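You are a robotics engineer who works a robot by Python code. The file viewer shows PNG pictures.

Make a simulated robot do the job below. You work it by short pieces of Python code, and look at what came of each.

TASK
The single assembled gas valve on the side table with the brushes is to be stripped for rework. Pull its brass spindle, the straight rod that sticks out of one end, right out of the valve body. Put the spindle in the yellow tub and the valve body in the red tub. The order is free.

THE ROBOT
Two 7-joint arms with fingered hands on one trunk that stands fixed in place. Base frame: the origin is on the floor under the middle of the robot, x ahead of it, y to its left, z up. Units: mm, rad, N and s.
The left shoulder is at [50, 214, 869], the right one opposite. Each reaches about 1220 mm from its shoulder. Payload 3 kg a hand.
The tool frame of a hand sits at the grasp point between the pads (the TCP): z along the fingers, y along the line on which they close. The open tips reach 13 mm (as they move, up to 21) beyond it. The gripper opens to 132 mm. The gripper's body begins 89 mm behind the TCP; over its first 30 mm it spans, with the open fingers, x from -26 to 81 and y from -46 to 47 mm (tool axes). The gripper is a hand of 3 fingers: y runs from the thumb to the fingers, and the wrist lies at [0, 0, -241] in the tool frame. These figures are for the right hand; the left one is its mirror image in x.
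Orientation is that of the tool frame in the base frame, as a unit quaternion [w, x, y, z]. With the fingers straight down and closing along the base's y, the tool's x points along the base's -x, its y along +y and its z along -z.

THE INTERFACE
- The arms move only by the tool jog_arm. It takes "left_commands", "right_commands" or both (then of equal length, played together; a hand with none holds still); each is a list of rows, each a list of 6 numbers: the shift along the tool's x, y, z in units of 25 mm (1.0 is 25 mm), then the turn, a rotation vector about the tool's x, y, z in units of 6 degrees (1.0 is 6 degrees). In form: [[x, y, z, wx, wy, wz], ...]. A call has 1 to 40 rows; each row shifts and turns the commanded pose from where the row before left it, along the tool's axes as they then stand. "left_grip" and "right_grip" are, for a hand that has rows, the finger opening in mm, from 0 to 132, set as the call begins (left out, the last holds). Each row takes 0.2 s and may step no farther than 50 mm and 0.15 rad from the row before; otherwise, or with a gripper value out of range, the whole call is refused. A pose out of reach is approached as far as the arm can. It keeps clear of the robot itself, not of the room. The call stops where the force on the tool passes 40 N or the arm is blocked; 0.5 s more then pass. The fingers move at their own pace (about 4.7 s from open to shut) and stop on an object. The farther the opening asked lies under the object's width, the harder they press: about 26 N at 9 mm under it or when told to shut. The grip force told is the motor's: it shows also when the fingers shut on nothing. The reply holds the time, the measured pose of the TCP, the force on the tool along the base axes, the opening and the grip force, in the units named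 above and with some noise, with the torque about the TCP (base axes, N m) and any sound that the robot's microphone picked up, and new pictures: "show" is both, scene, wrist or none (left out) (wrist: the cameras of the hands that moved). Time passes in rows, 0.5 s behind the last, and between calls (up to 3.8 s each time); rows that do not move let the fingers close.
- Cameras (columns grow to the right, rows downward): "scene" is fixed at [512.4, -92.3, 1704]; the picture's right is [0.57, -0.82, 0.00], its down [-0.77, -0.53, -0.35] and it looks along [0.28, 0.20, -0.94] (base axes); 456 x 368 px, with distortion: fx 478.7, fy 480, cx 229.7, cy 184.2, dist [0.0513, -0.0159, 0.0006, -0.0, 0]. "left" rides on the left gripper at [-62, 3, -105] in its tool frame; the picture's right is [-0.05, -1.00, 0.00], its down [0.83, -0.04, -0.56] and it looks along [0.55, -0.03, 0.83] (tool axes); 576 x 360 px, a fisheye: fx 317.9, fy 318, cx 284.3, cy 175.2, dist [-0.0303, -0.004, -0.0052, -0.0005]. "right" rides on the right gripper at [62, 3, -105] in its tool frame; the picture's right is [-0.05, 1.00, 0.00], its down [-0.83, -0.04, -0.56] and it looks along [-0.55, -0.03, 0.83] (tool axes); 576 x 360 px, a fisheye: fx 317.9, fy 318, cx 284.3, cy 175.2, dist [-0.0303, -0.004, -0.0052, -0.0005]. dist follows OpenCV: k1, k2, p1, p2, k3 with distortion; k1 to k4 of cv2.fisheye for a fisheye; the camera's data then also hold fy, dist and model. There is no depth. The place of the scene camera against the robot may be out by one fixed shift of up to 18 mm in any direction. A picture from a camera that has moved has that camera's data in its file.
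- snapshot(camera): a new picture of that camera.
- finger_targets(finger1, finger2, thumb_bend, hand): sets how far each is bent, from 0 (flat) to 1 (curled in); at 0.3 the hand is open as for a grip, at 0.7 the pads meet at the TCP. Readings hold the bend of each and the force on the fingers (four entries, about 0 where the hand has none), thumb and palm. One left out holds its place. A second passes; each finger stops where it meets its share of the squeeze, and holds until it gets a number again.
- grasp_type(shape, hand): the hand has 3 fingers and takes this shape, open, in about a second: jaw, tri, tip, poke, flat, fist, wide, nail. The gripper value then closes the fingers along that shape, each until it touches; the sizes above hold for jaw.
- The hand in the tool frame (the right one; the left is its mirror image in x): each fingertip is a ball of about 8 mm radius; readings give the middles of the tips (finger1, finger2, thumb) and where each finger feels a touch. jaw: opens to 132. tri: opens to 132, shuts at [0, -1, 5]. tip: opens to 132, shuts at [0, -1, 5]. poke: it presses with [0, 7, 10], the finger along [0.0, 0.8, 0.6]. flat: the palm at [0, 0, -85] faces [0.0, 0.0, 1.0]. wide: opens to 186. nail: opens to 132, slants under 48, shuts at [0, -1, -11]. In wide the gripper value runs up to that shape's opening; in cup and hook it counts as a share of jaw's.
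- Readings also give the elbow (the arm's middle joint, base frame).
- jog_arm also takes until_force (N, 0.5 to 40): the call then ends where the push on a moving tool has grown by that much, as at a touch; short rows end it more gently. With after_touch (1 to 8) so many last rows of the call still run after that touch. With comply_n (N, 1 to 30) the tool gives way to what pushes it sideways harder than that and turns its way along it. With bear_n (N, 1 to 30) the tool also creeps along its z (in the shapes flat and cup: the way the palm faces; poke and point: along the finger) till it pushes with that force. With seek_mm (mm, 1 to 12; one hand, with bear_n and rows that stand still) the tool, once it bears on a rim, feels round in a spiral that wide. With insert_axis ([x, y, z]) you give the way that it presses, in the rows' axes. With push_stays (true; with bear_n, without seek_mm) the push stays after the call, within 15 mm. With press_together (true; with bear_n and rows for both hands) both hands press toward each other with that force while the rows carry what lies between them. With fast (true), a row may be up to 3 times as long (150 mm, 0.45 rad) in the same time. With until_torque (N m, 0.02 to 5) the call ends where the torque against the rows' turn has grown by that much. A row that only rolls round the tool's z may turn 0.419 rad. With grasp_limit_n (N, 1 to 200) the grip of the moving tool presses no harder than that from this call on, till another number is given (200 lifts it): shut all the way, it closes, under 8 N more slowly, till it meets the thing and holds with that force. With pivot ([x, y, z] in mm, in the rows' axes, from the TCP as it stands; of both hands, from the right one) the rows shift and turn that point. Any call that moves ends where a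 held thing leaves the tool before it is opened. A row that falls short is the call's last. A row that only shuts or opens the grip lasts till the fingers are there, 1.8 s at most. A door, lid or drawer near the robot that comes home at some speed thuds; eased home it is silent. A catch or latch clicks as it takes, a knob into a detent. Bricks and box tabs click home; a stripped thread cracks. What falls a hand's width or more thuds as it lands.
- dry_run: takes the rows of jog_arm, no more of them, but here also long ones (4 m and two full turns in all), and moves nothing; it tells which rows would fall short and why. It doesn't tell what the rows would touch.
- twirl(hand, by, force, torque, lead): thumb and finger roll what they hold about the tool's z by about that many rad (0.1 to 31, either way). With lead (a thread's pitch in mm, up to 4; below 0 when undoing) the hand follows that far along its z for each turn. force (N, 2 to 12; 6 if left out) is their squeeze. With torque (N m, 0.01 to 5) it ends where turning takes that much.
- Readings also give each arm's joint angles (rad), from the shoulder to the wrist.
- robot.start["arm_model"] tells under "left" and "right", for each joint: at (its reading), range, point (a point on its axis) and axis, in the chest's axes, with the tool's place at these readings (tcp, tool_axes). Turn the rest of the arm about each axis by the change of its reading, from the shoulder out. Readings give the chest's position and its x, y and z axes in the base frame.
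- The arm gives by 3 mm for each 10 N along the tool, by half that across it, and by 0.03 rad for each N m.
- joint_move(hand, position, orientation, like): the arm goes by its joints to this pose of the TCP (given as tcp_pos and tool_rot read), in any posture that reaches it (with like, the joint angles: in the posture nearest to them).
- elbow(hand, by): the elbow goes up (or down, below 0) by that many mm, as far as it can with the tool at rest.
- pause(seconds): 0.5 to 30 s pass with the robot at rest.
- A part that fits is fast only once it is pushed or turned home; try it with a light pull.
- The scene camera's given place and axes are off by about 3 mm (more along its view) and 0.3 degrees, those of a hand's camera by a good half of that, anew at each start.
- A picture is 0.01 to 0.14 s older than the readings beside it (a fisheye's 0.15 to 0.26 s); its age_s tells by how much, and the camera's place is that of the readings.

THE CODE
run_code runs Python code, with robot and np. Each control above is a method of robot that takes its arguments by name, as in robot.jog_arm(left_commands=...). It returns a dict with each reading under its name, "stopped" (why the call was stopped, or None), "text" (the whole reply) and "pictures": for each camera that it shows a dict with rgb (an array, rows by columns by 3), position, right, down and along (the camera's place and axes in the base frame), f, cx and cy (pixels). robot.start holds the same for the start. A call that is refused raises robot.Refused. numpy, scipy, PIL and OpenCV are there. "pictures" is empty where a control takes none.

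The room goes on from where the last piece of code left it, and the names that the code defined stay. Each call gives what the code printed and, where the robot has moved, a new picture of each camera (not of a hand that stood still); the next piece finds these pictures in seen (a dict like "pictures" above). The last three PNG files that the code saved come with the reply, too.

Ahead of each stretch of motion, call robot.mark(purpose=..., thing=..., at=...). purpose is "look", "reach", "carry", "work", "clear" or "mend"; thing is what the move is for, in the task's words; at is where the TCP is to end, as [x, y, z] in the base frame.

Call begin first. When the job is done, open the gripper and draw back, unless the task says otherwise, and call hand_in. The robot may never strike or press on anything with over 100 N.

Request:
begin()

```text
The code runs in /workdir/runs/start0.
t: 0.0
left_tcp_pos: [524.7, 347.9, 1063.1]
left_tool_rot: [0.0, -0.055, 0.998, 0.001]
left_contact_force: [0.8, 0.1, 0.7]
left_moment: [0.0, -0.02, 0.01]
left_opening: 131.8
left_finger_force: 0.1
left_shape: jaw
left_bend: [0.3, 0.3, 0.3]
left_finger forces: [0.1, 0.0, 0.0, 0.0, 0.1, 0.0]
left_fingertips: [[-11.6, 75.1, 5.8], [11.8, 74.1, 6.0], [-0.2, -74.6, 3.1]]
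left_joint angles: [0.311, 0.086, -0.03, 0.37, 0.058, 0.468, 1.374]
left_elbow: [303.5, 277.3, 1443.1]
right_tcp_pos: [665.8, -192.7, 1047.4]
right_tool_rot: [0.0, -0.054, 0.999, -0.001]
right_contact_force: [-0.3, -0.1, -0.1]
right_moment: [0.03, 0.02, 0.01]
right_opening: 131.8
right_finger_force: 0.1
right_shape: jaw
right_bend: [0.3, 0.3, 0.3]
right_finger forces: [0.0, 0.0, 0.0, 0.0, 0.0, 0.1]
right_fingertips: [[11.8, 74.1, 5.5], [-11.9, 73.6, 4.4], [0.6, -74.5, 4.2]]
right_joint angles: [-0.297, 0.197, 0.175, 0.227, -0.286, 0.536, -1.593]
right_elbow: [417.5, -215.5, 1382.4]
chest position: [0.8, 0.8, 953.9]
chest axes: [[1.0, 0.0, 0.0], [0.0, 1.0, 0.0], [0.0, 0.0, 1.0]]
at 0 s; pictures: scene, right, left
```

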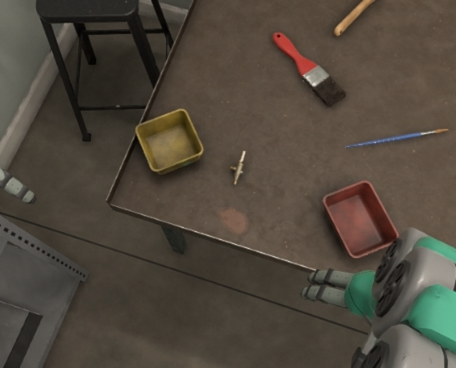

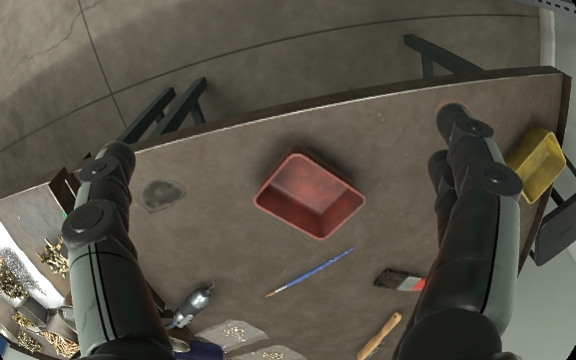

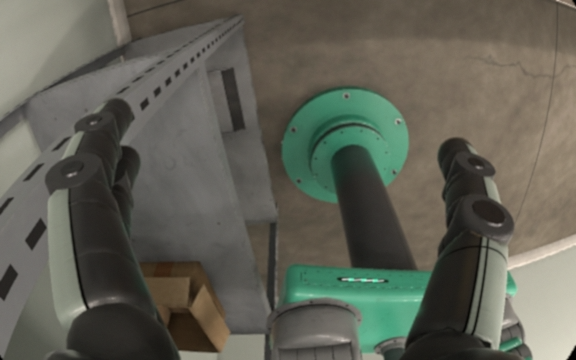

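```python
from PIL import Image
import cv2, json
print(robot.start.keys())
for k,v in robot.start.items():
    if k not in('pictures','text'): print(k,v)
for c,p in robot.start['pictures'].items():
    print(c,{k:v for k,v in p.items() if k!='rgb'})
def up(rgb,box,s,name):
    x0,y0,x1,y1=box
    Image.fromarray(rgb[y0:y1,x0:x1]).resize(((x1-x0)*s,(y1-y0)*s),Image.BICUBIC).save(name)
P=robot.start['pictures']
up(P['scene']['rgb'],(210,140,270,195),16,'a.png')
up(P['scene']['rgb'],(0,0,456,368),3,'b.png')
up(P['right']['rgb'],(0,0,576,360),2,'c.png')
```

```text
dict_keys(['stopped', 'text', 't', 'left_tcp_pos', 'left_tool_rot', 'left_contact_force', 'left_moment', 'left_opening', 'left_finger_force', 'left_shape', 'left_bend', 'left_finger forces', 'left_fingertips', 'left_joint angles', 'left_elbow', 'right_tcp_pos', 'right_tool_rot', 'right_contact_force', 'right_moment', 'right_opening', 'right_finger_force', 'right_shape', 'right_bend', 'right_finger forces', 'right_fingertips', 'right_joint angles', 'right_elbow', 'chest position', 'chest axes', 'pictures', 'arm_model'])
stopped None
t 0.0
left_tcp_pos [524.7, 347.9, 1063.1]
left_tool_rot [0.0, -0.055, 0.998, 0.001]
left_contact_force [0.8, 0.1, 0.7]
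left_moment [0.0, -0.02, 0.01]
left_opening 131.8
left_finger_force 0.1
left_shape jaw
left_bend [0.3, 0.3, 0.3]
left_finger forces [0.1, 0.0, 0.0, 0.0, 0.1, 0.0]
left_fingertips [[-11.6, 75.1, 5.8], [11.8, 74.1, 6.0], [-0.2, -74.6, 3.1]]
left_joint angles [0.311, 0.086, -0.03, 0.37, 0.058, 0.468, 1.374]
left_elbow [303.5, 277.3, 1443.1]
right_tcp_pos [665.8, -192.7, 1047.4]
right_tool_rot [0.0, -0.054, 0.999, -0.001]
right_contact_force [-0.3, -0.1, -0.1]
right_moment [0.03, 0.02, 0.01]
right_opening 131.8
right_finger_force 0.1
right_shape jaw
right_bend [0.3, 0.3, 0.3]
right_finger forces [0.0, 0.0, 0.0, 0.0, 0.0, 0.1]
right_fingertips [[11.8, 74.1, 5.5], [-11.9, 73.6, 4.4], [0.6, -74.5, 4.2]]
right_joint angles [-0.297, 0.197, 0.175, 0.227, -0.286, 0.536, -1.593]
right_elbow [417.5, -215.5, 1382.4]
chest position [0.8, 0.8, 953.9]
chest axes [[1.0, 0.0, 0.0], [0.0, 1.0, 0.0], [0.0, 0.0, 1.0]]
arm_model {'left': {'at': [0.31154, 0.08552, -0.02967, 0.37071, 0.05812, 0.4674, 1.37375], 'range': [[-2.46091, 2.46091], [-0.41888, 0.64577], [-0.62832, 0.62832], [-0.29671, 0.64577], [-2.86234, 2.86234], [-0.68068, 0.68068], [-3.00197, 3.00197]], 'point': [[50.0, 213.7, -85.0], [68.4, 219.7, 150.1], [105.7, 229.3, 296.7], [301.7, 277.8, 487.2], [372.9, 300.3, 474.5], [525.1, 348.4, 350.9], [525.1, 348.4, 290.9]], 'axis': [[0.0, 0.0, 1.0], [-0.9194, 2.8556, 0.0], [-1.8415, -0.5929, 0.5074], [-1.1666, 3.8192, 0.2289], [-0.94, -0.2972, 0.1677], [-0.9044, 2.8604, -0.0002], [-0.0001, 0.0, 1.0]], 'slides': [False, False, False, False, False, False, False], 'tcp': [525.2, 348.4, 109.6], 'tool_axes': [[-0.9941, -0.1089, -0.0001], [-0.1089, 0.9941, 0.0], [0.0001, 0.0, -1.0]]}, 'right': {'at': [-0.29688, 0.19722, 0.17383, 0.22742, -0.28693, 0.53651, -1.59383], 'range': [[-2.46091, 2.46091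], [-0.41888, 0.64577], [-0.62832, 0.62832], [-0.29671, 0.64577], [-2.86234, 2.86234], [-0.68068, 0.68068], [-3.00197, 3.00197]], 'point': [[50.0, -213.8, -85.0], [92.0, -200.9, 144.2], [176.1, -188.9, 269.0], [420.2, -212.7, 430.0], [495.6, -206.2, 432.9], [665.7, -191.5, 334.1], [665.7, -191.5, 274.1]], 'axis': [[0.0, 0.0, -1.0], [-0.8775, 2.8688, 0.0], [1.5873, 0.4855, -1.1157], [-0.3732, 3.8186, 1.1308], [0.9956, 0.0858, 0.0387], [-0.2577, 2.9889, -0.0001], [0.0001, 0.0, -1.0]], 'slides': [False, False, False, False, False, False, False], 'tcp': [665.7, -191.5, 92.8], 'tool_axes': [[-0.9941, -0.1088, -0.0001], [-0.1088, 0.9941, 0.0], [0.0001, 0.0, -1.0]]}}
scene {'position': array([ 512.4,  -92.3, 1704. ]), 'right': array([ 0.5697, -0.8219,  0.    ]), 'down': array([-0.7709, -0.5344, -0.3466]), 'along': array([ 0.2848,  0.1974, -0.938 ]), 'f': 478.7, 'cx': 229.7, 'cy': 184.2, 'fy': 480.0, 'dist': array([ 0.0513, -0.0159,  0.0006, -0.    ,  0.    ]), 'model': 'radial', 'age_s': 0.052}
right {'position': array([ 604.7, -196.1, 1152. ]), 'right': array([-0.0561,  0.9985,  0.0015]), 'down': array([0.8303, 0.0458, 0.5555]), 'along': array([ 0.5545,  0.0324, -0.8316]), 'f': 317.9, 'cx': 284.3, 'cy': 175.2, 'fy': 318.0, 'dist': array([-0.0303, -0.004 , -0.0052, -0.0005]), 'model': 'fisheye', 'age_s': 0.231}
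left {'position': array([ 585. ,  358.8, 1168.8]), 'right': array([ 0.159 , -0.9873, -0.0011]), 'down': array([-0.8211, -0.1329,  0.5551]), 'along': array([-0.5482, -0.0873, -0.8318]), 'f': 317.9, 'cx': 284.3, 'cy': 175.2, 'fy': 318.0, 'dist': array([-0.0303, -0.004 , -0.0052, -0.0005]), 'model': 'fisheye', 'age_s': 0.228}
at 0 s; pictures: a.png, b.png, c.png
```

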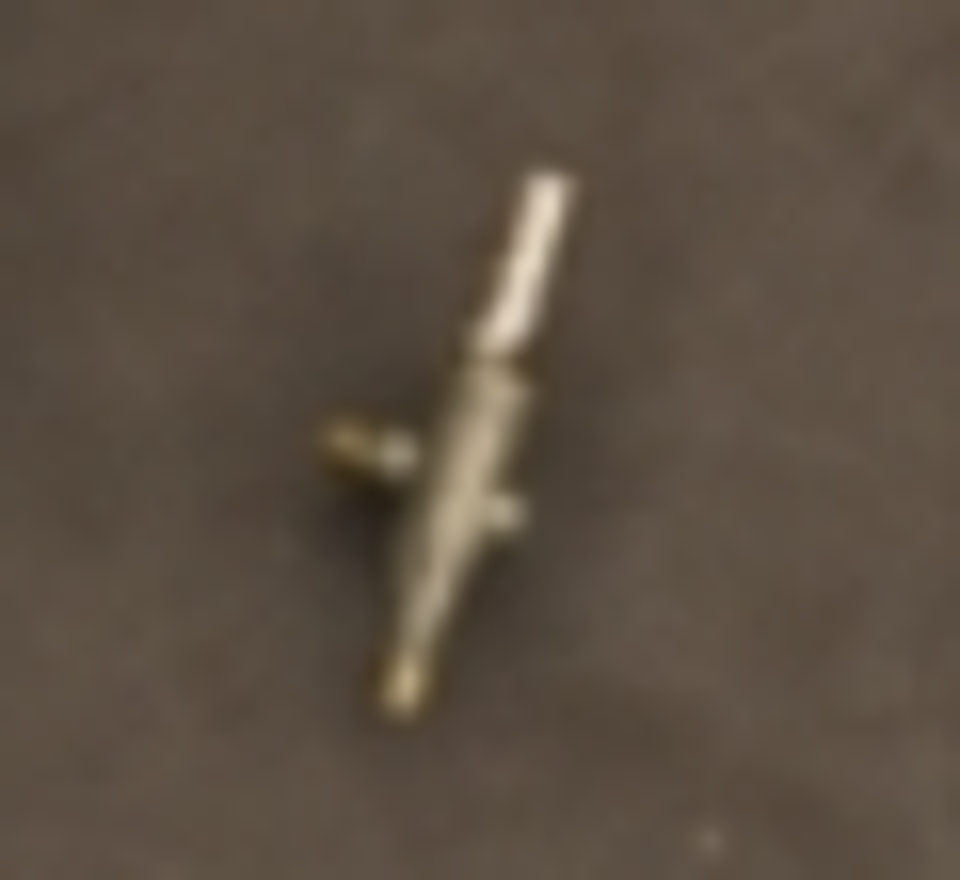

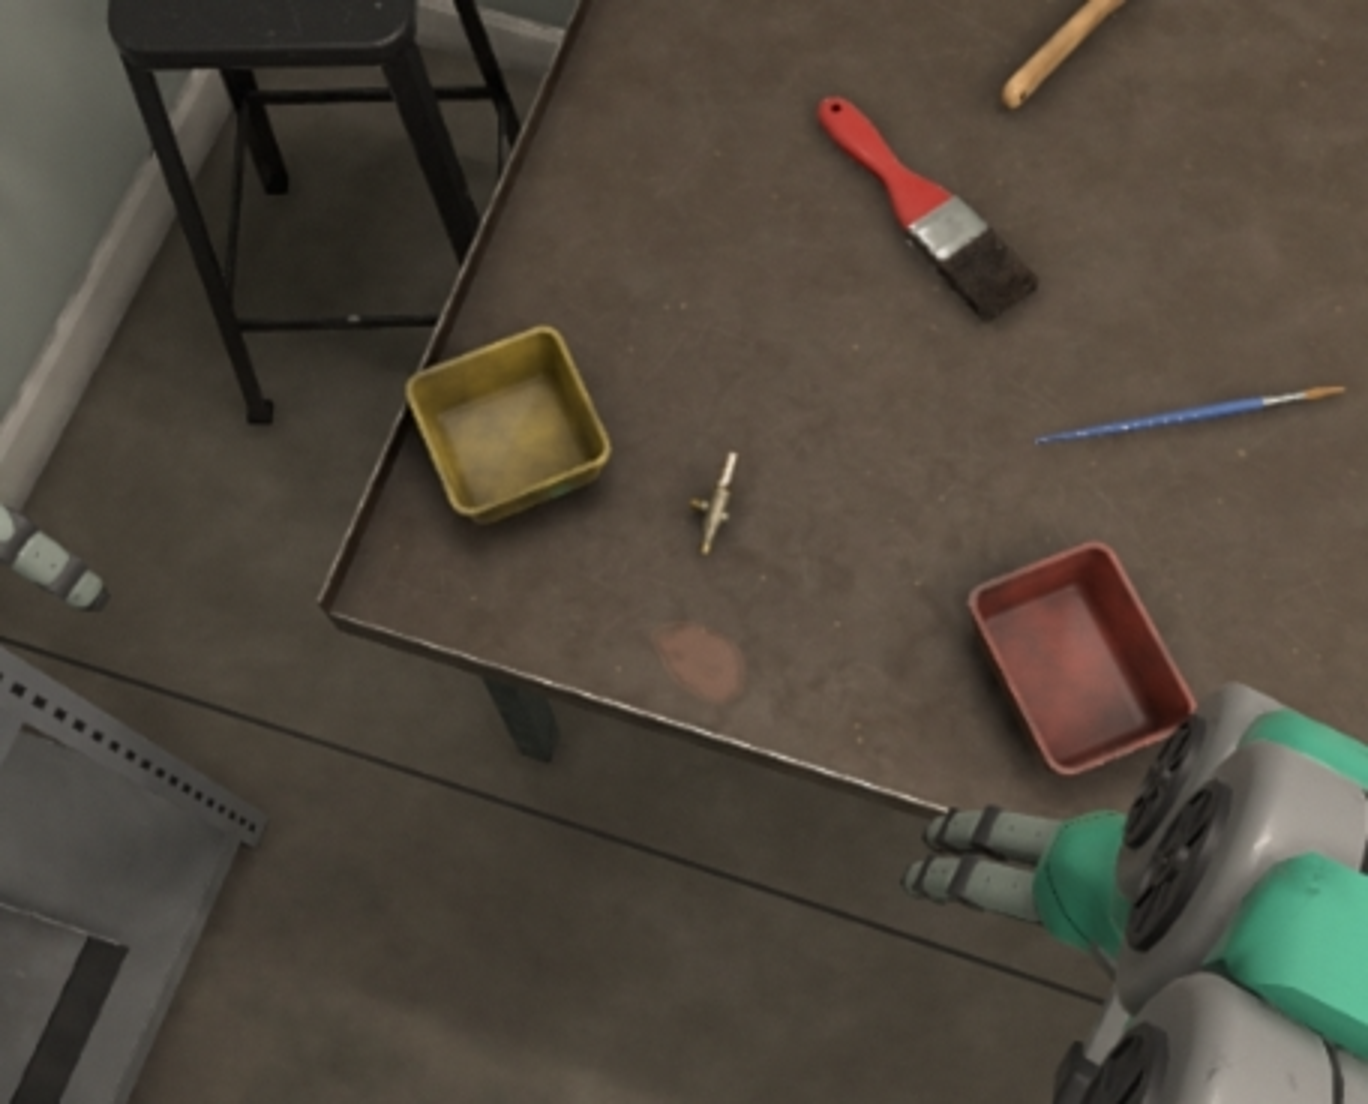

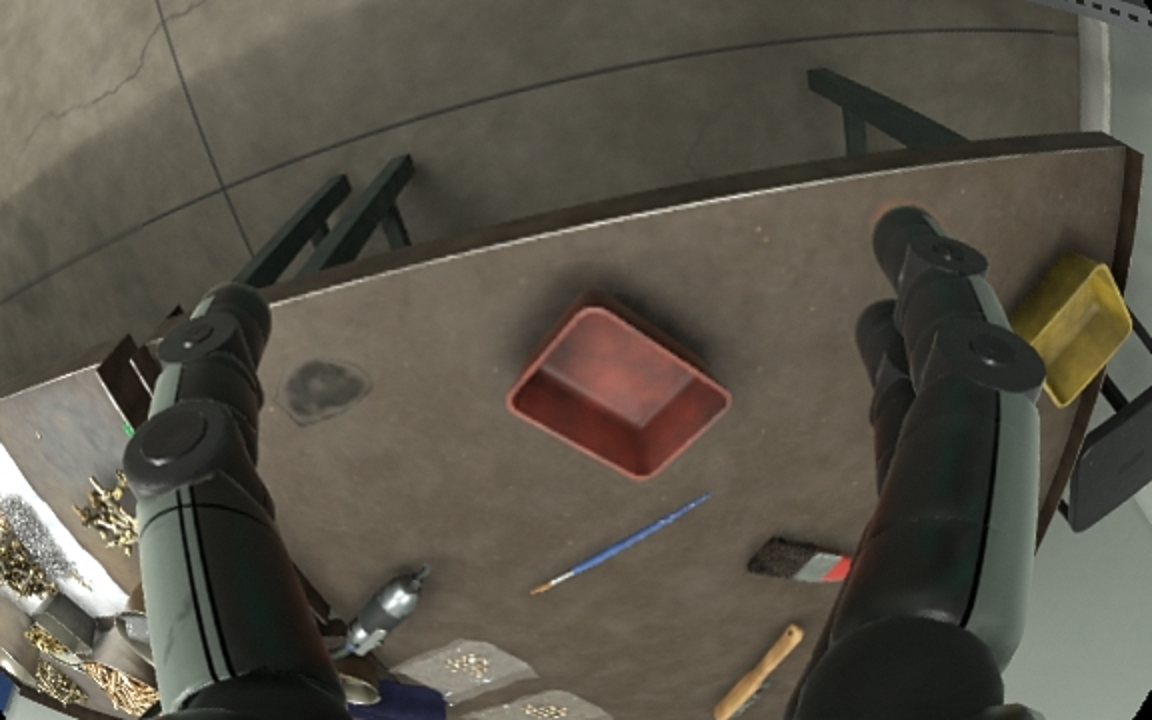

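```python
from scipy.spatial.transform import Rotation as Rot
np.set_printoptions(precision=3,suppress=True,linewidth=160)
def ray(p,u,v):
    K=np.array([[p['f'],0,p['cx']],[0,p['fy'],p['cy']],[0,0,1.]])
    pt=np.array([[[u,v]]],float)
    if p['model']=='fisheye': n=cv2.fisheye.undistortPoints(pt,K,np.array(p['dist'],float))[0,0]
    else: n=cv2.undistortPoints(pt,K,np.array(p['dist'],float))[0,0]
    d=n[0]*np.array(p['right'])+n[1]*np.array(p['down'])+np.array(p['along'])
    return np.array(p['position'],float),d/np.linalg.norm(d)
def proj(p,X):
    X=np.atleast_2d(np.array(X,float))-p['position']
    c=np.stack([X@p['right'],X@p['down'],X@p['along']],1)
    K=np.array([[p['f'],0,p['cx']],[0,p['fy'],p['cy']],[0,0,1.]])
    if p['model']=='fisheye': o=cv2.fisheye.projectPoints(c[None],np.zeros(3),np.zeros(3),K,np.array(p['dist'],float))[0]
    else: o=cv2.projectPoints(c,np.zeros(3),np.zeros(3),K,np.array(p['dist'],float))[0]
    return o.reshape(-1,2)
def onz(p,u,v,z):
    o,d=ray(p,u,v); return o+d*(z-o[2])/d[2]
def tri(rs):
    A=np.zeros((3,3));b=np.zeros(3)
    for o,d in rs:
        M=np.eye(3)-np.outer(d,d);A+=M;b+=M@o
    X=np.linalg.solve(A,b)
    return X,[np.linalg.norm(np.cross(X-o,d)) for o,d in rs]
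S=P['scene'];Rr=P['right']
def z3(u,v,s,x0=0,y0=0): return (x0+(u+.5)/s-.5,y0+(v+.5)/s-.5)
for n,a,b in [('bluetip',(1037,441),(710,495)),('bristle',(1344,389),(531,594)),('woodend',(1012,97),(795,631)),('corner',(330,612),(1124,147)),
 ('red1',(972,598),(731,399)),('red2',(1103,543),(641,479)),('red3',(1062,773),(595,307)),('red4',(1196,708),(507,404)),('spot',(859,740),(759,238)),('y1',(408,380),(1131,326)),('y2',(549,327),(1060,407)),('y3',(466,517),(1102,262))]:
    print(n,tri([ray(S,*z3(*a,3)),ray(Rr,*z3(*b,2))]))
# average several scene frames
fr=[robot.snapshot(camera='scene') for i in range(8)]
print(fr[0].keys())
av=np.mean([f['pictures']['scene']['rgb'].astype(float) for f in fr],0).astype(np.uint8)
up(av,(215,143,265,193),18,'a.png')
```

```text
bluetip (array([1004.33 ,  -49.285,  772.981]), [np.float64(1.1882696414989953), np.float64(1.188269641498751)])
bristle (array([1162.382, -206.242,  774.152]), [np.float64(2.485632158021489), np.float64(2.485632158021541)])
woodend (array([1240.747,  111.457,  781.262]), [np.float64(0.3661454567813552), np.float64(0.3661454567812313)])
corner (array([625.336, 286.078, 759.949]), [np.float64(2.572577440949878), np.float64(2.5725774409500266)])
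red1 (array([857.45 , -73.017, 823.6  ]), [np.float64(1.0896085167557583), np.float64(1.089608516755812)])
red2 (array([ 942.528, -123.5  ,  815.604]), [np.float64(1.2407658872255125), np.float64(1.2407658872255276)])
red3 (array([ 785.71 , -173.236,  837.614]), [np.float64(3.15753117321533), np.float64(3.157531173215355)])
red4 (array([ 881.378, -225.323,  808.029]), [np.float64(2.1668528155116635), np.float64(2.1668528155116693)])
spot (array([750.588, -63.984, 787.799]), [np.float64(3.3867184111170476), np.float64(3.386718411117065)])
y1 (array([777.674, 329.704, 809.247]), [np.float64(0.15997807643959003), np.float64(0.1599780764393561)])
y2 (array([868.941, 274.053, 808.639]), [np.float64(1.8189144550283776), np.float64(1.8189144550281091)])
y3 (array([719.156, 230.977, 817.911]), [np.float64(1.1468755624543372), np.float64(1.1468755624542712)])
dict_keys(['stopped', 'text', 'taken', 'pictures'])
at 0 s; pictures: a.png
```

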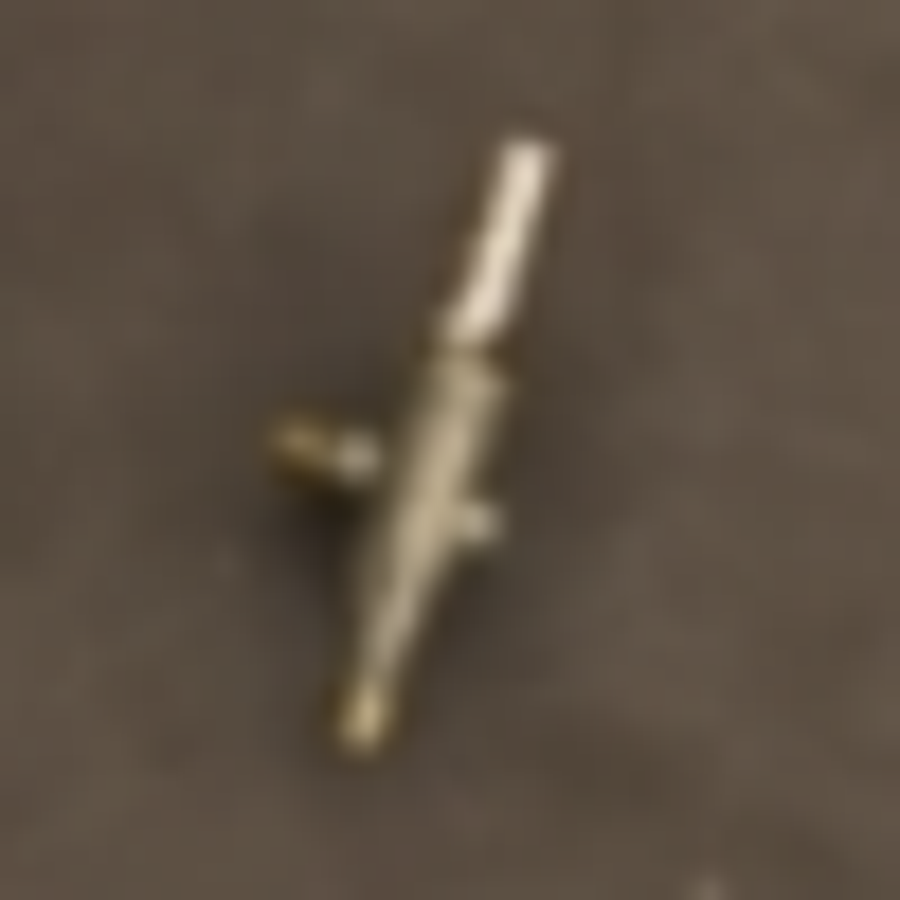

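```python
for n,a in [('sp_tip',(530,142)),('sp_base',(472,343)),('body mid',(432,500)),('noz',(360,752)),('side end',(272,435)),('side mid',(355,457)),('stub',(497,525))]:
    print(n,onz(S,*z3(*a,18,215,143),775))
for n,a in [('yellow',(508,422)),('red',(1083,657))]:
    print(n,onz(S,*z3(*a,3),815))
for n,a in [('c',(330,612)),('e',(945,810)),('l',(585,0))]:
    print(n,onz(S,*z3(*a,3),770))
print(proj(Rr,[[800,110,775]]))
fr=[robot.snapshot(camera='right') for i in range(6)]
avr=np.mean([f['pictures']['right']['rgb'].astype(float) for f in fr],0).astype(np.uint8)
up(avr,(0,200,120,360),7,'a.png')
up(P['left']['rgb'],(0,0,576,360),2,'c.png')
```

```text
sp_tip [874.428 121.753 775.   ]
sp_base [849.33  112.927 775.   ]
body mid [830.374 105.633 775.   ]
noz [799.967  94.865 775.   ]
side end [826.473 125.548 775.   ]
side mid [829.708 116.035 775.   ]
stub [832.098  97.673 775.   ]
yellow [790.006 251.284 815.   ]
red [ 867.843 -152.085  815.   ]
c [621.578 281.729 770.   ]
e [ 744.903 -132.301  770.   ]
l [1135.878  442.403  770.   ]
[[471.923 153.985]]
at 0 s; pictures: a.png, c.png
```

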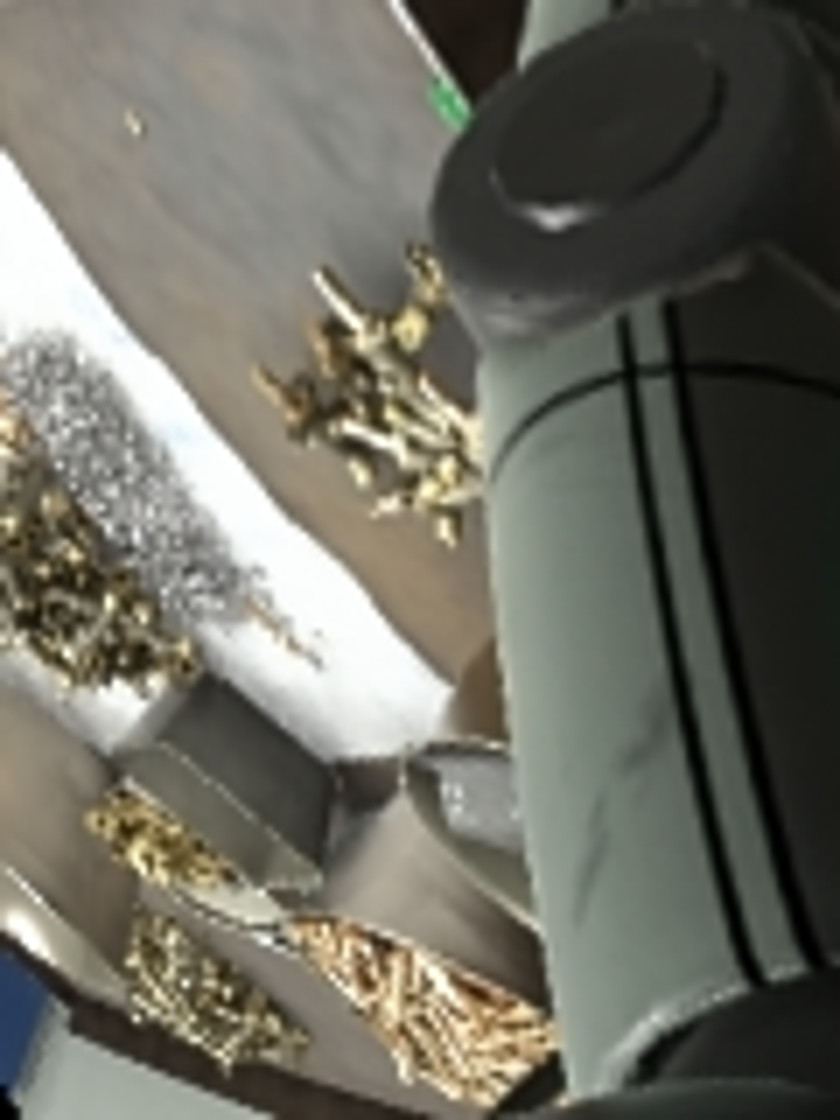

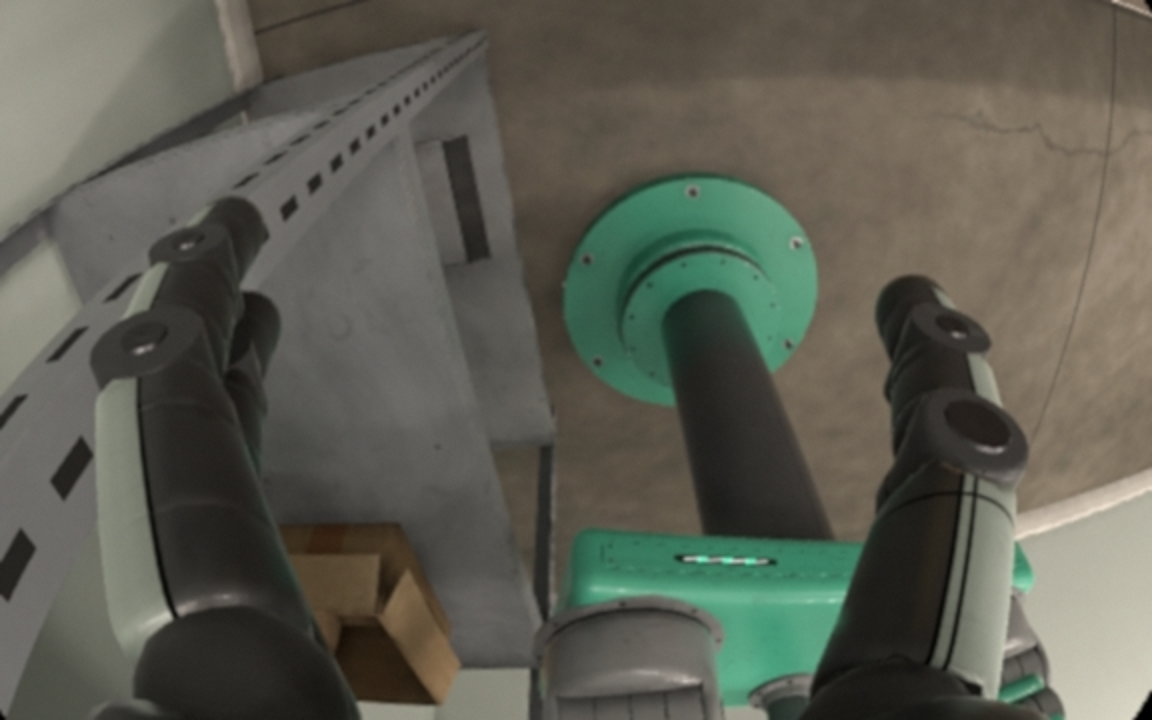

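```python
L0=P['left']
print('post foot', onz(L0,243,17,0), onz(S,87,277,0))
for uv in [(486,35),(490,100),(552,415),(555,440),(540,660),(130,300),(0,640),(0,385),(50,200),(0,250)]:
    o,d=ray(L0,uv[0]/2,uv[1]/2); print(uv,d,onz(L0,uv[0]/2,uv[1]/2,0))
def Rq(q): return Rot.from_quat([q[1],q[2],q[3],q[0]])
def ori(yaw,tilt=0,roll=0):
    # yaw about base z (deg); tilt about tool y; roll about tool x
    return Rot.from_euler('z',yaw,degrees=True)*Rot.from_matrix(np.diag([-1.,1,-1]))*Rot.from_euler('y',tilt,degrees=True)*Rot.from_euler('x',roll,degrees=True)
last=dict(robot.start)
def pose(h): return np.array(last[h+'_tcp_pos'],float),Rq(last[h+'_tool_rot'])
def rows_from(poses):
    out=[]
    for (p0,R0),(p1,R1) in zip(poses[:-1],poses[1:]):
        d=R0.inv().apply(p1-p0)/25; w=np.degrees((R0.inv()*R1).as_rotvec())/6
        out.append([float(x) for x in (*d,*w)])
    return out
def path(start,ctrl,R1,n,ease=True,rot_end=1.0):
    # Bezier through control points ctrl (last = goal)
    p0,R0=start; pts=[np.array(p0,float)]+[np.array(c,float) for c in ctrl]
    w=(R0.inv()*R1).as_rotvec(); out=[]
    for i in range(n+1):
        t=i/n; s=(0.4*t+0.6*(3*t*t-2*t**3)) if ease else t
        q=list(pts)
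        while len(q)>1: q=[a*(1-s)+b*s for a,b in zip(q[:-1],q[1:])]
        out.append((q[0],R0*Rot.from_rotvec(w*min(1,s/rot_end))))
    return out
def rep(r,hands=('left','right')):
    last.update({k:v for k,v in r.items() if k!='pictures'})
    print('stopped',r['stopped'],'t',r.get('t'))
    for h in hands:
        print({k:v for k,v in r.items() if k.startswith(h)})
    print({k:v for k,v in r.items() if not k.startswith(('left','right','chest')) and k not in('text','pictures','stopped','t')})
rows=rows_from(path(pose('right'),[(790,70,1000),(826,104,850)],ori(20),14))
print(robot.dry_run(right_commands=rows)['text'])
```

```text
post foot [464.101 490.711   0.   ] [458.136 481.432   0.   ]
(486, 35) [-0.104  0.111 -0.988] [462.207 490.461   0.   ]
(490, 100) [-0.205  0.09  -0.975] [339.004 467.261   0.   ]
(552, 415) [-0.633 -0.075 -0.771] [-374.127  245.756    0.   ]
(555, 440) [-0.661 -0.084 -0.745] [-452.134  227.038    0.   ]
(540, 660) [-0.877 -0.097 -0.471] [-1588.459   119.439     0.   ]
(130, 300) [-0.459  0.58  -0.673] [-211.464 1365.655    0.   ]
(0, 640) [-0.718  0.668 -0.193] [-3772.931  4414.376     0.   ]
(0, 385) [-0.496  0.729 -0.472] [-643.372 2162.904    0.   ]
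(50, 200) [-0.294  0.699 -0.652] [  58.205 1612.975    0.   ]
(0, 250) [-0.335  0.752 -0.568] [-103.784 1907.533    0.   ]
right hand would fall short: row 9, 10, 11, 12 (row 9: joint 6 at its end (1 is at the shoulder); short by 32.0 mm and 0.017 rad; no clear posture reaches the last pose from here; it does with the tool turned by [0.244, -0.105, 0.0] rad about the base axes)
right fingertips at the last pose, as now bent (base frame): [[789.0, 171.0, 845.0], [811.0, 179.0, 845.0], [851.0, 35.0, 846.0]]
at 0 s; pictures: scene
```

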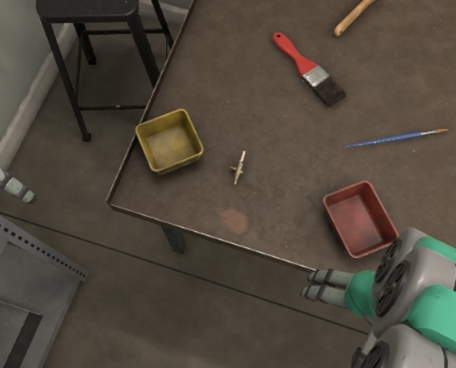

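```python
AM=robot.start['arm_model']; CH=np.array(robot.start['chest position'])
def fk(h,q,pts=False):
    m=AM[h]; R=Rot.identity(); t=np.zeros(3); P_=[]
    for i in range(7):
        a=np.array(m['axis'][i]); p=np.array(m['point'][i])
        P_.append(R.apply(p)+t+CH)
        Ri=Rot.from_rotvec(a*(q[i]-m['at'][i])); ti=p-Ri.apply(p)
        t=R.apply(ti)+t; R=R*Ri
    T=R.apply(m['tcp'])+t+CH; Rt=R*Rot.from_matrix(np.array(m['tool_axes']).T)
    return (T,Rt,P_) if pts else (T,Rt)
def dr(h,ctrl,R,n=16,start=None):
    ps=path(pose(h),ctrl,R,n)
    t=robot.dry_run(**{h+'_commands':rows_from(ps)})['text']
    return t.split('\n')[0]
for h in('right','left'):
  for z in (780,820,900):
    for yaw in (20,):
      print(h,z,yaw,dr(h,[(828,105,z)],ori(yaw)))
for z in (780,820,900):
    print('left200',z,dr('left',[(828,105,z)],ori(-160),30))
```

```text
right 780 20 right hand would fall short: row 14, 15, 16 (row 14: joint 6 at its end (1 is at the shoulder); short by 20.0 mm and 0.017 rad; no clear posture reaches the last pose from here; it does with the tool turned by [0.244, -0.105, 0.0] rad about the base axes)
right 820 20 right hand would fall short: row 13, 14, 15, 16 (row 13: joint 6 at its end (1 is at the shoulder); short by 12.0 mm and 0.0 rad; no clear posture reaches the last pose from here; it does with the tool turned by [0.244, -0.105, 0.0] rad about the base axes)
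right 900 20 right hand would fall short: row 12, 13, 14, 15, 16 (row 12: joint 6 at its end (1 is at the shoulder); short by 15.0 mm and 0.017 rad; no clear posture reaches the last pose from here; it does with the tool turned by [0.244, -0.105, 0.0] rad about the base axes)
left 780 20 every row is in reach
left 820 20 every row is in reach
left 900 20 every row is in reach
left200 780 every row is in reach
left200 820 every row is in reach
left200 900 every row is in reach
at 0 s; pictures: scene
```

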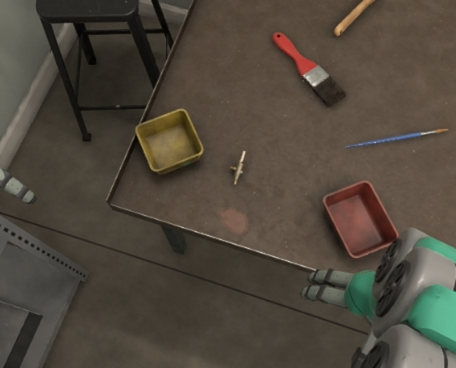

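```python
for tilt in (-3,-5,-7,-10,-13,-16):
    R=ori(20,tilt); print(tilt,R.apply([0,0,1]),dr('right',[(828,105,782)],R)[:150])
for tilt in (0,-5,-10,-15,-20):
    R=ori(5,tilt); print('red R',tilt,dr('right',[(865,-152,830)],R)[:150])
for tilt in (-15,-20,-25,-30):
    R=ori(-24,tilt); print('red L',tilt,dr('left',[(865,-152,830)],R)[:200])
    R=ori(32,tilt); print('yel R',tilt,dr('right',[(790,251,830)],R)[:200])
```

```text
-3 [ 0.049  0.018 -0.999] right hand would fall short: row 15, 16 (row 15: the arm can't take that pose from this posture; short by 15.0 mm and 0.0 rad; no clear posture reache
-5 [ 0.082  0.03  -0.996] right hand would fall short: row 16 (row 16: the arm can't take that pose from this posture; short by 11.0 mm and 0.0 rad; no clear posture reaches th
-7 [ 0.115  0.042 -0.993] every row is in reach
-10 [ 0.163  0.059 -0.985] every row is in reach
-13 [ 0.211  0.077 -0.974] every row is in reach
-16 [ 0.259  0.094 -0.961] every row is in reach
red R 0 right hand would fall short: row 15, 16 (row 15: joint 6 at its end (1 is at the shoulder); short by 13.0 mm and 0.0 rad; no clear posture reaches the
red R -5 every row is in reach
red R -10 every row is in reach
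red R -15 every row is in reach
red R -20 every row is in reach
red L -15 left hand would fall short: row 16 (row 16: the arm can't take that pose from this posture; short by 22.0 mm and 0.017 rad; no clear posture reaches the last pose from here; it does with the tool turn
yel R -15 every row is in reach
red L -20 every row is in reach
yel R -20 every row is in reach
red L -25 every row is in reach
yel R -25 every row is in reach
red L -30 every row is in reach
yel R -30 every row is in reach
at 0 s; pictures: scene
```

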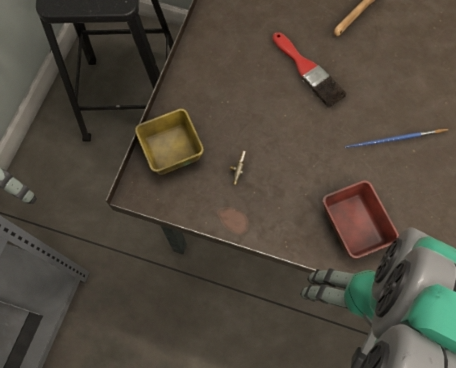

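```python
robot.mark(purpose='reach',thing='gas valve body',at=[815,100,850])
r=robot.grasp_type(shape='nail',hand='right'); rep(r,['right']); print(r['text'])
```

```text
stopped None t 0.9
{'right_tcp_pos': [665.8, -192.7, 1047.5], 'right_tool_rot': [0.0, -0.054, 0.999, -0.001], 'right_contact_force': [0.6, 0.3, 0.4], 'right_moment': [0.0, 0.03, 0.02], 'right_opening': 131.8, 'right_finger_force': 0.0, 'right_shape': 'nail', 'right_bend': [0.3, 0.3, 0.3], 'right_finger forces': [0.0, 0.0, 0.0, 0.0, 0.0, 0.0], 'right_fingertips': [[11.8, 74.1, 5.5], [-11.9, 73.6, 4.4], [0.6, -74.5, 4.2]], 'right_joint angles': [-0.297, 0.197, 0.175, 0.227, -0.286, 0.536, -1.593], 'right_elbow': [417.5, -215.5, 1382.4]}
{}
t: 0.9
left_tcp_pos: [524.7, 347.9, 1063.0]
left_tool_rot: [0.0, -0.055, 0.998, 0.001]
left_contact_force: [0.1, -0.1, 0.2]
left_moment: [0.0, 0.01, 0.01]
left_opening: 131.8
left_finger_force: 0.0
left_shape: jaw
left_bend: [0.3, 0.3, 0.3]
left_finger forces: [0.1, 0.0, 0.0, 0.0, 0.0, 0.1]
left_fingertips: [[-11.6, 75.1, 5.8], [11.8, 74.1, 6.0], [-0.2, -74.6, 3.1]]
left_joint angles: [0.311, 0.086, -0.03, 0.37, 0.058, 0.468, 1.374]
left_elbow: [303.5, 277.3, 1443.1]
right_tcp_pos: [665.8, -192.7, 1047.5]
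right_tool_rot: [0.0, -0.054, 0.999, -0.001]
right_contact_force: [0.6, 0.3, 0.4]
right_moment: [0.0, 0.03, 0.02]
right_opening: 131.8
right_finger_force: 0.0
right_shape: nail
right_bend: [0.3, 0.3, 0.3]
right_finger forces: [0.0, 0.0, 0.0, 0.0, 0.0, 0.0]
right_fingertips: [[11.8, 74.1, 5.5], [-11.9, 73.6, 4.4], [0.6, -74.5, 4.2]]
right_joint angles: [-0.297, 0.197, 0.175, 0.227, -0.286, 0.536, -1.593]
right_elbow: [417.5, -215.5, 1382.4]
chest position: [0.8, 0.8, 953.9]
chest axes: [[1.0, 0.0, 0.0], [0.0, 1.0, 0.0], [0.0, 0.0, 1.0]]
at 1 s; pictures: scene
```

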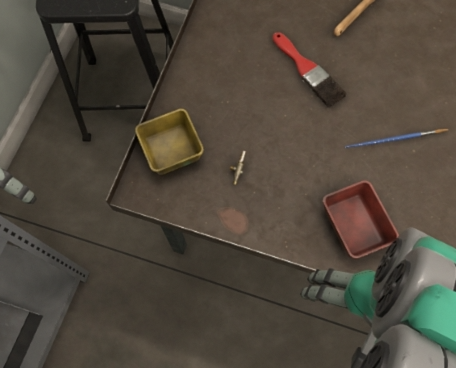

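```python
Rg=ori(20,-11)
hov=np.array([826,104,790.])-65*Rg.apply([0,0,1])
rows=rows_from(path(pose('right'),[(770,70,960),hov],Rg,17))
t=robot.dry_run(right_commands=rows)['text'];print(t,hov)
if t.startswith('every'):
    robot.mark(purpose='reach',thing='gas valve body',at=list(hov))
    r=robot.jog_arm(right_commands=rows,right_grip=46); rep(r,['right'])
```

```text
every row is in reach
right fingertips at the last pose, as now bent (base frame): [[778.0, 167.0, 846.0], [801.0, 175.0, 851.0], [840.0, 31.0, 849.0]] [814.345  99.758 853.806]
stopped None t 4.9
{'right_tcp_pos': [813.7, 101.9, 854.4], 'right_tool_rot': [0.093, -0.172, 0.981, 0.018], 'right_contact_force': [-0.1, -0.4, 0.1], 'right_moment': [0.01, 0.05, 0.01], 'right_opening': 43.7, 'right_finger_force': 0.0, 'right_shape': 'nail', 'right_bend': [0.6, 0.6, 0.42], 'right_finger forces': [0.0, 0.0, 0.0, 0.1, 0.0, 0.1], 'right_fingertips': [[12.4, 31.2, -10.9], [-11.4, 30.5, -11.1], [-0.5, -32.1, -12.2]], 'right_joint angles': [-0.482, 0.419, 0.059, 0.073, -0.037, 0.468, -1.55], 'right_elbow': [533.7, -6.8, 1178.0], "right joints allow a turn about the tool's z of": [4.712, -1.571]}
{}
at 5 s; pictures: scene, right
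```

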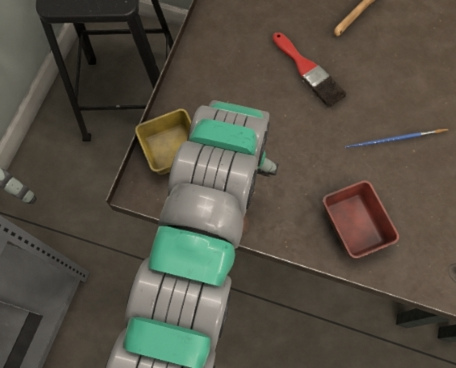

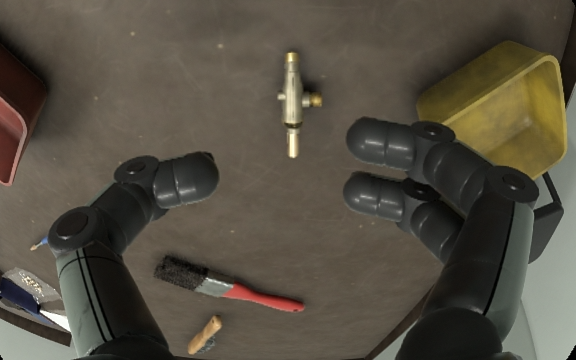

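```python
def snap(c,n=5):
    fr=[robot.snapshot(camera=c)['pictures'][c] for i in range(n)]
    p=dict(fr[-1]); p['rgb']=np.mean([f['rgb'].astype(float) for f in fr],0).astype(np.uint8)
    return p
R1=snap('right'); print({k:v for k,v in R1.items() if k!='rgb'})
up(R1['rgb'],(250,40,350,170),9,'a.png')
up(R1['rgb'],(100,100,460,260),4,'b.png')
```

```text
{'position': array([738.4,  76.5, 944.9]), 'right': array([-0.291,  0.957,  0.014]), 'down': array([0.686, 0.199, 0.7  ]), 'along': array([ 0.667,  0.213, -0.714]), 'f': 317.9, 'cx': 284.3, 'cy': 175.2, 'fy': 318.0, 'dist': array([-0.03 , -0.004, -0.005, -0.001]), 'model': 'fisheye', 'age_s': 0.227}
at 5 s; pictures: a.png, b.png
```

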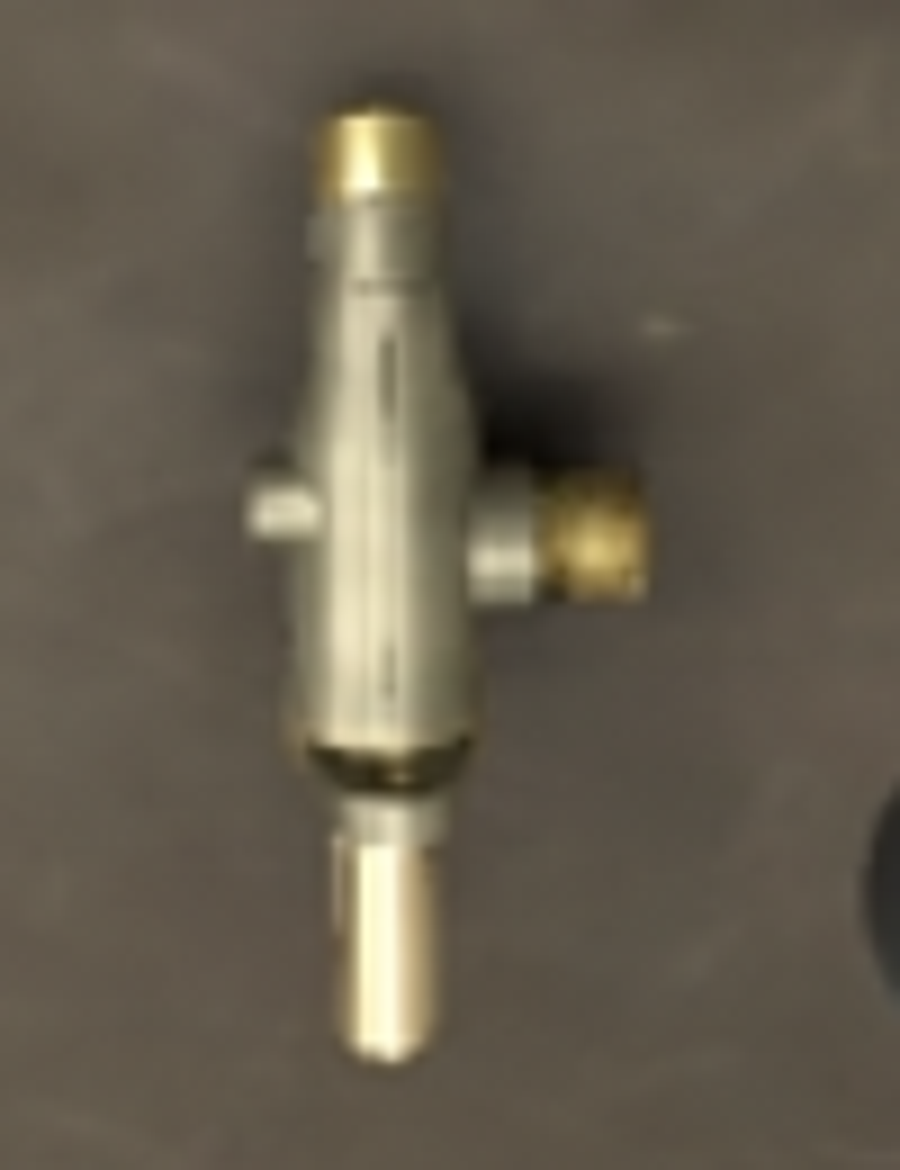

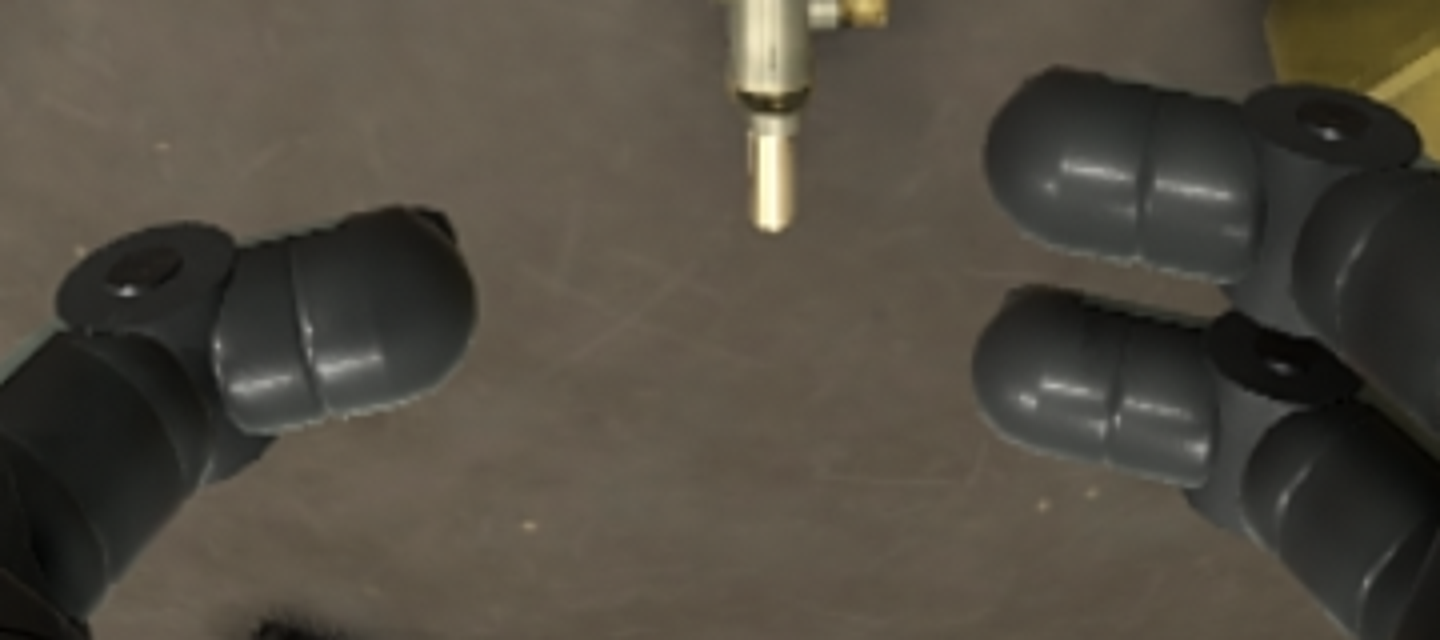

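```python
S0=dict(S);S0['rgb']=av; R0=dict(Rr);R0['rgb']=avr
def ortho(p,z,x0=700,x1=1200,y0=-150,y1=300,res=0.5):
    xs=np.arange(x1,x0,-res); ys=np.arange(y1,y0,-res)
    X,Y=np.meshgrid(xs,ys,indexing='ij')
    uv=proj(p,np.stack([X.ravel(),Y.ravel(),np.full(X.size,z)],1)).astype(np.float32)
    return cv2.remap(p['rgb'],uv[:,0].reshape(X.shape),uv[:,1].reshape(X.shape),cv2.INTER_CUBIC)
def enh(im):
    g=im.astype(np.float32); return np.clip(128+(g-cv2.GaussianBlur(g,(0,0),15))*6,0,255).astype(np.uint8)
for n,p in(('a',S0),('b',R0),('c',R1)):
    Image.fromarray(enh(ortho(p,768))).save(n+'.png')
```

```text
at 5 s; pictures: a.png, b.png, c.png
```

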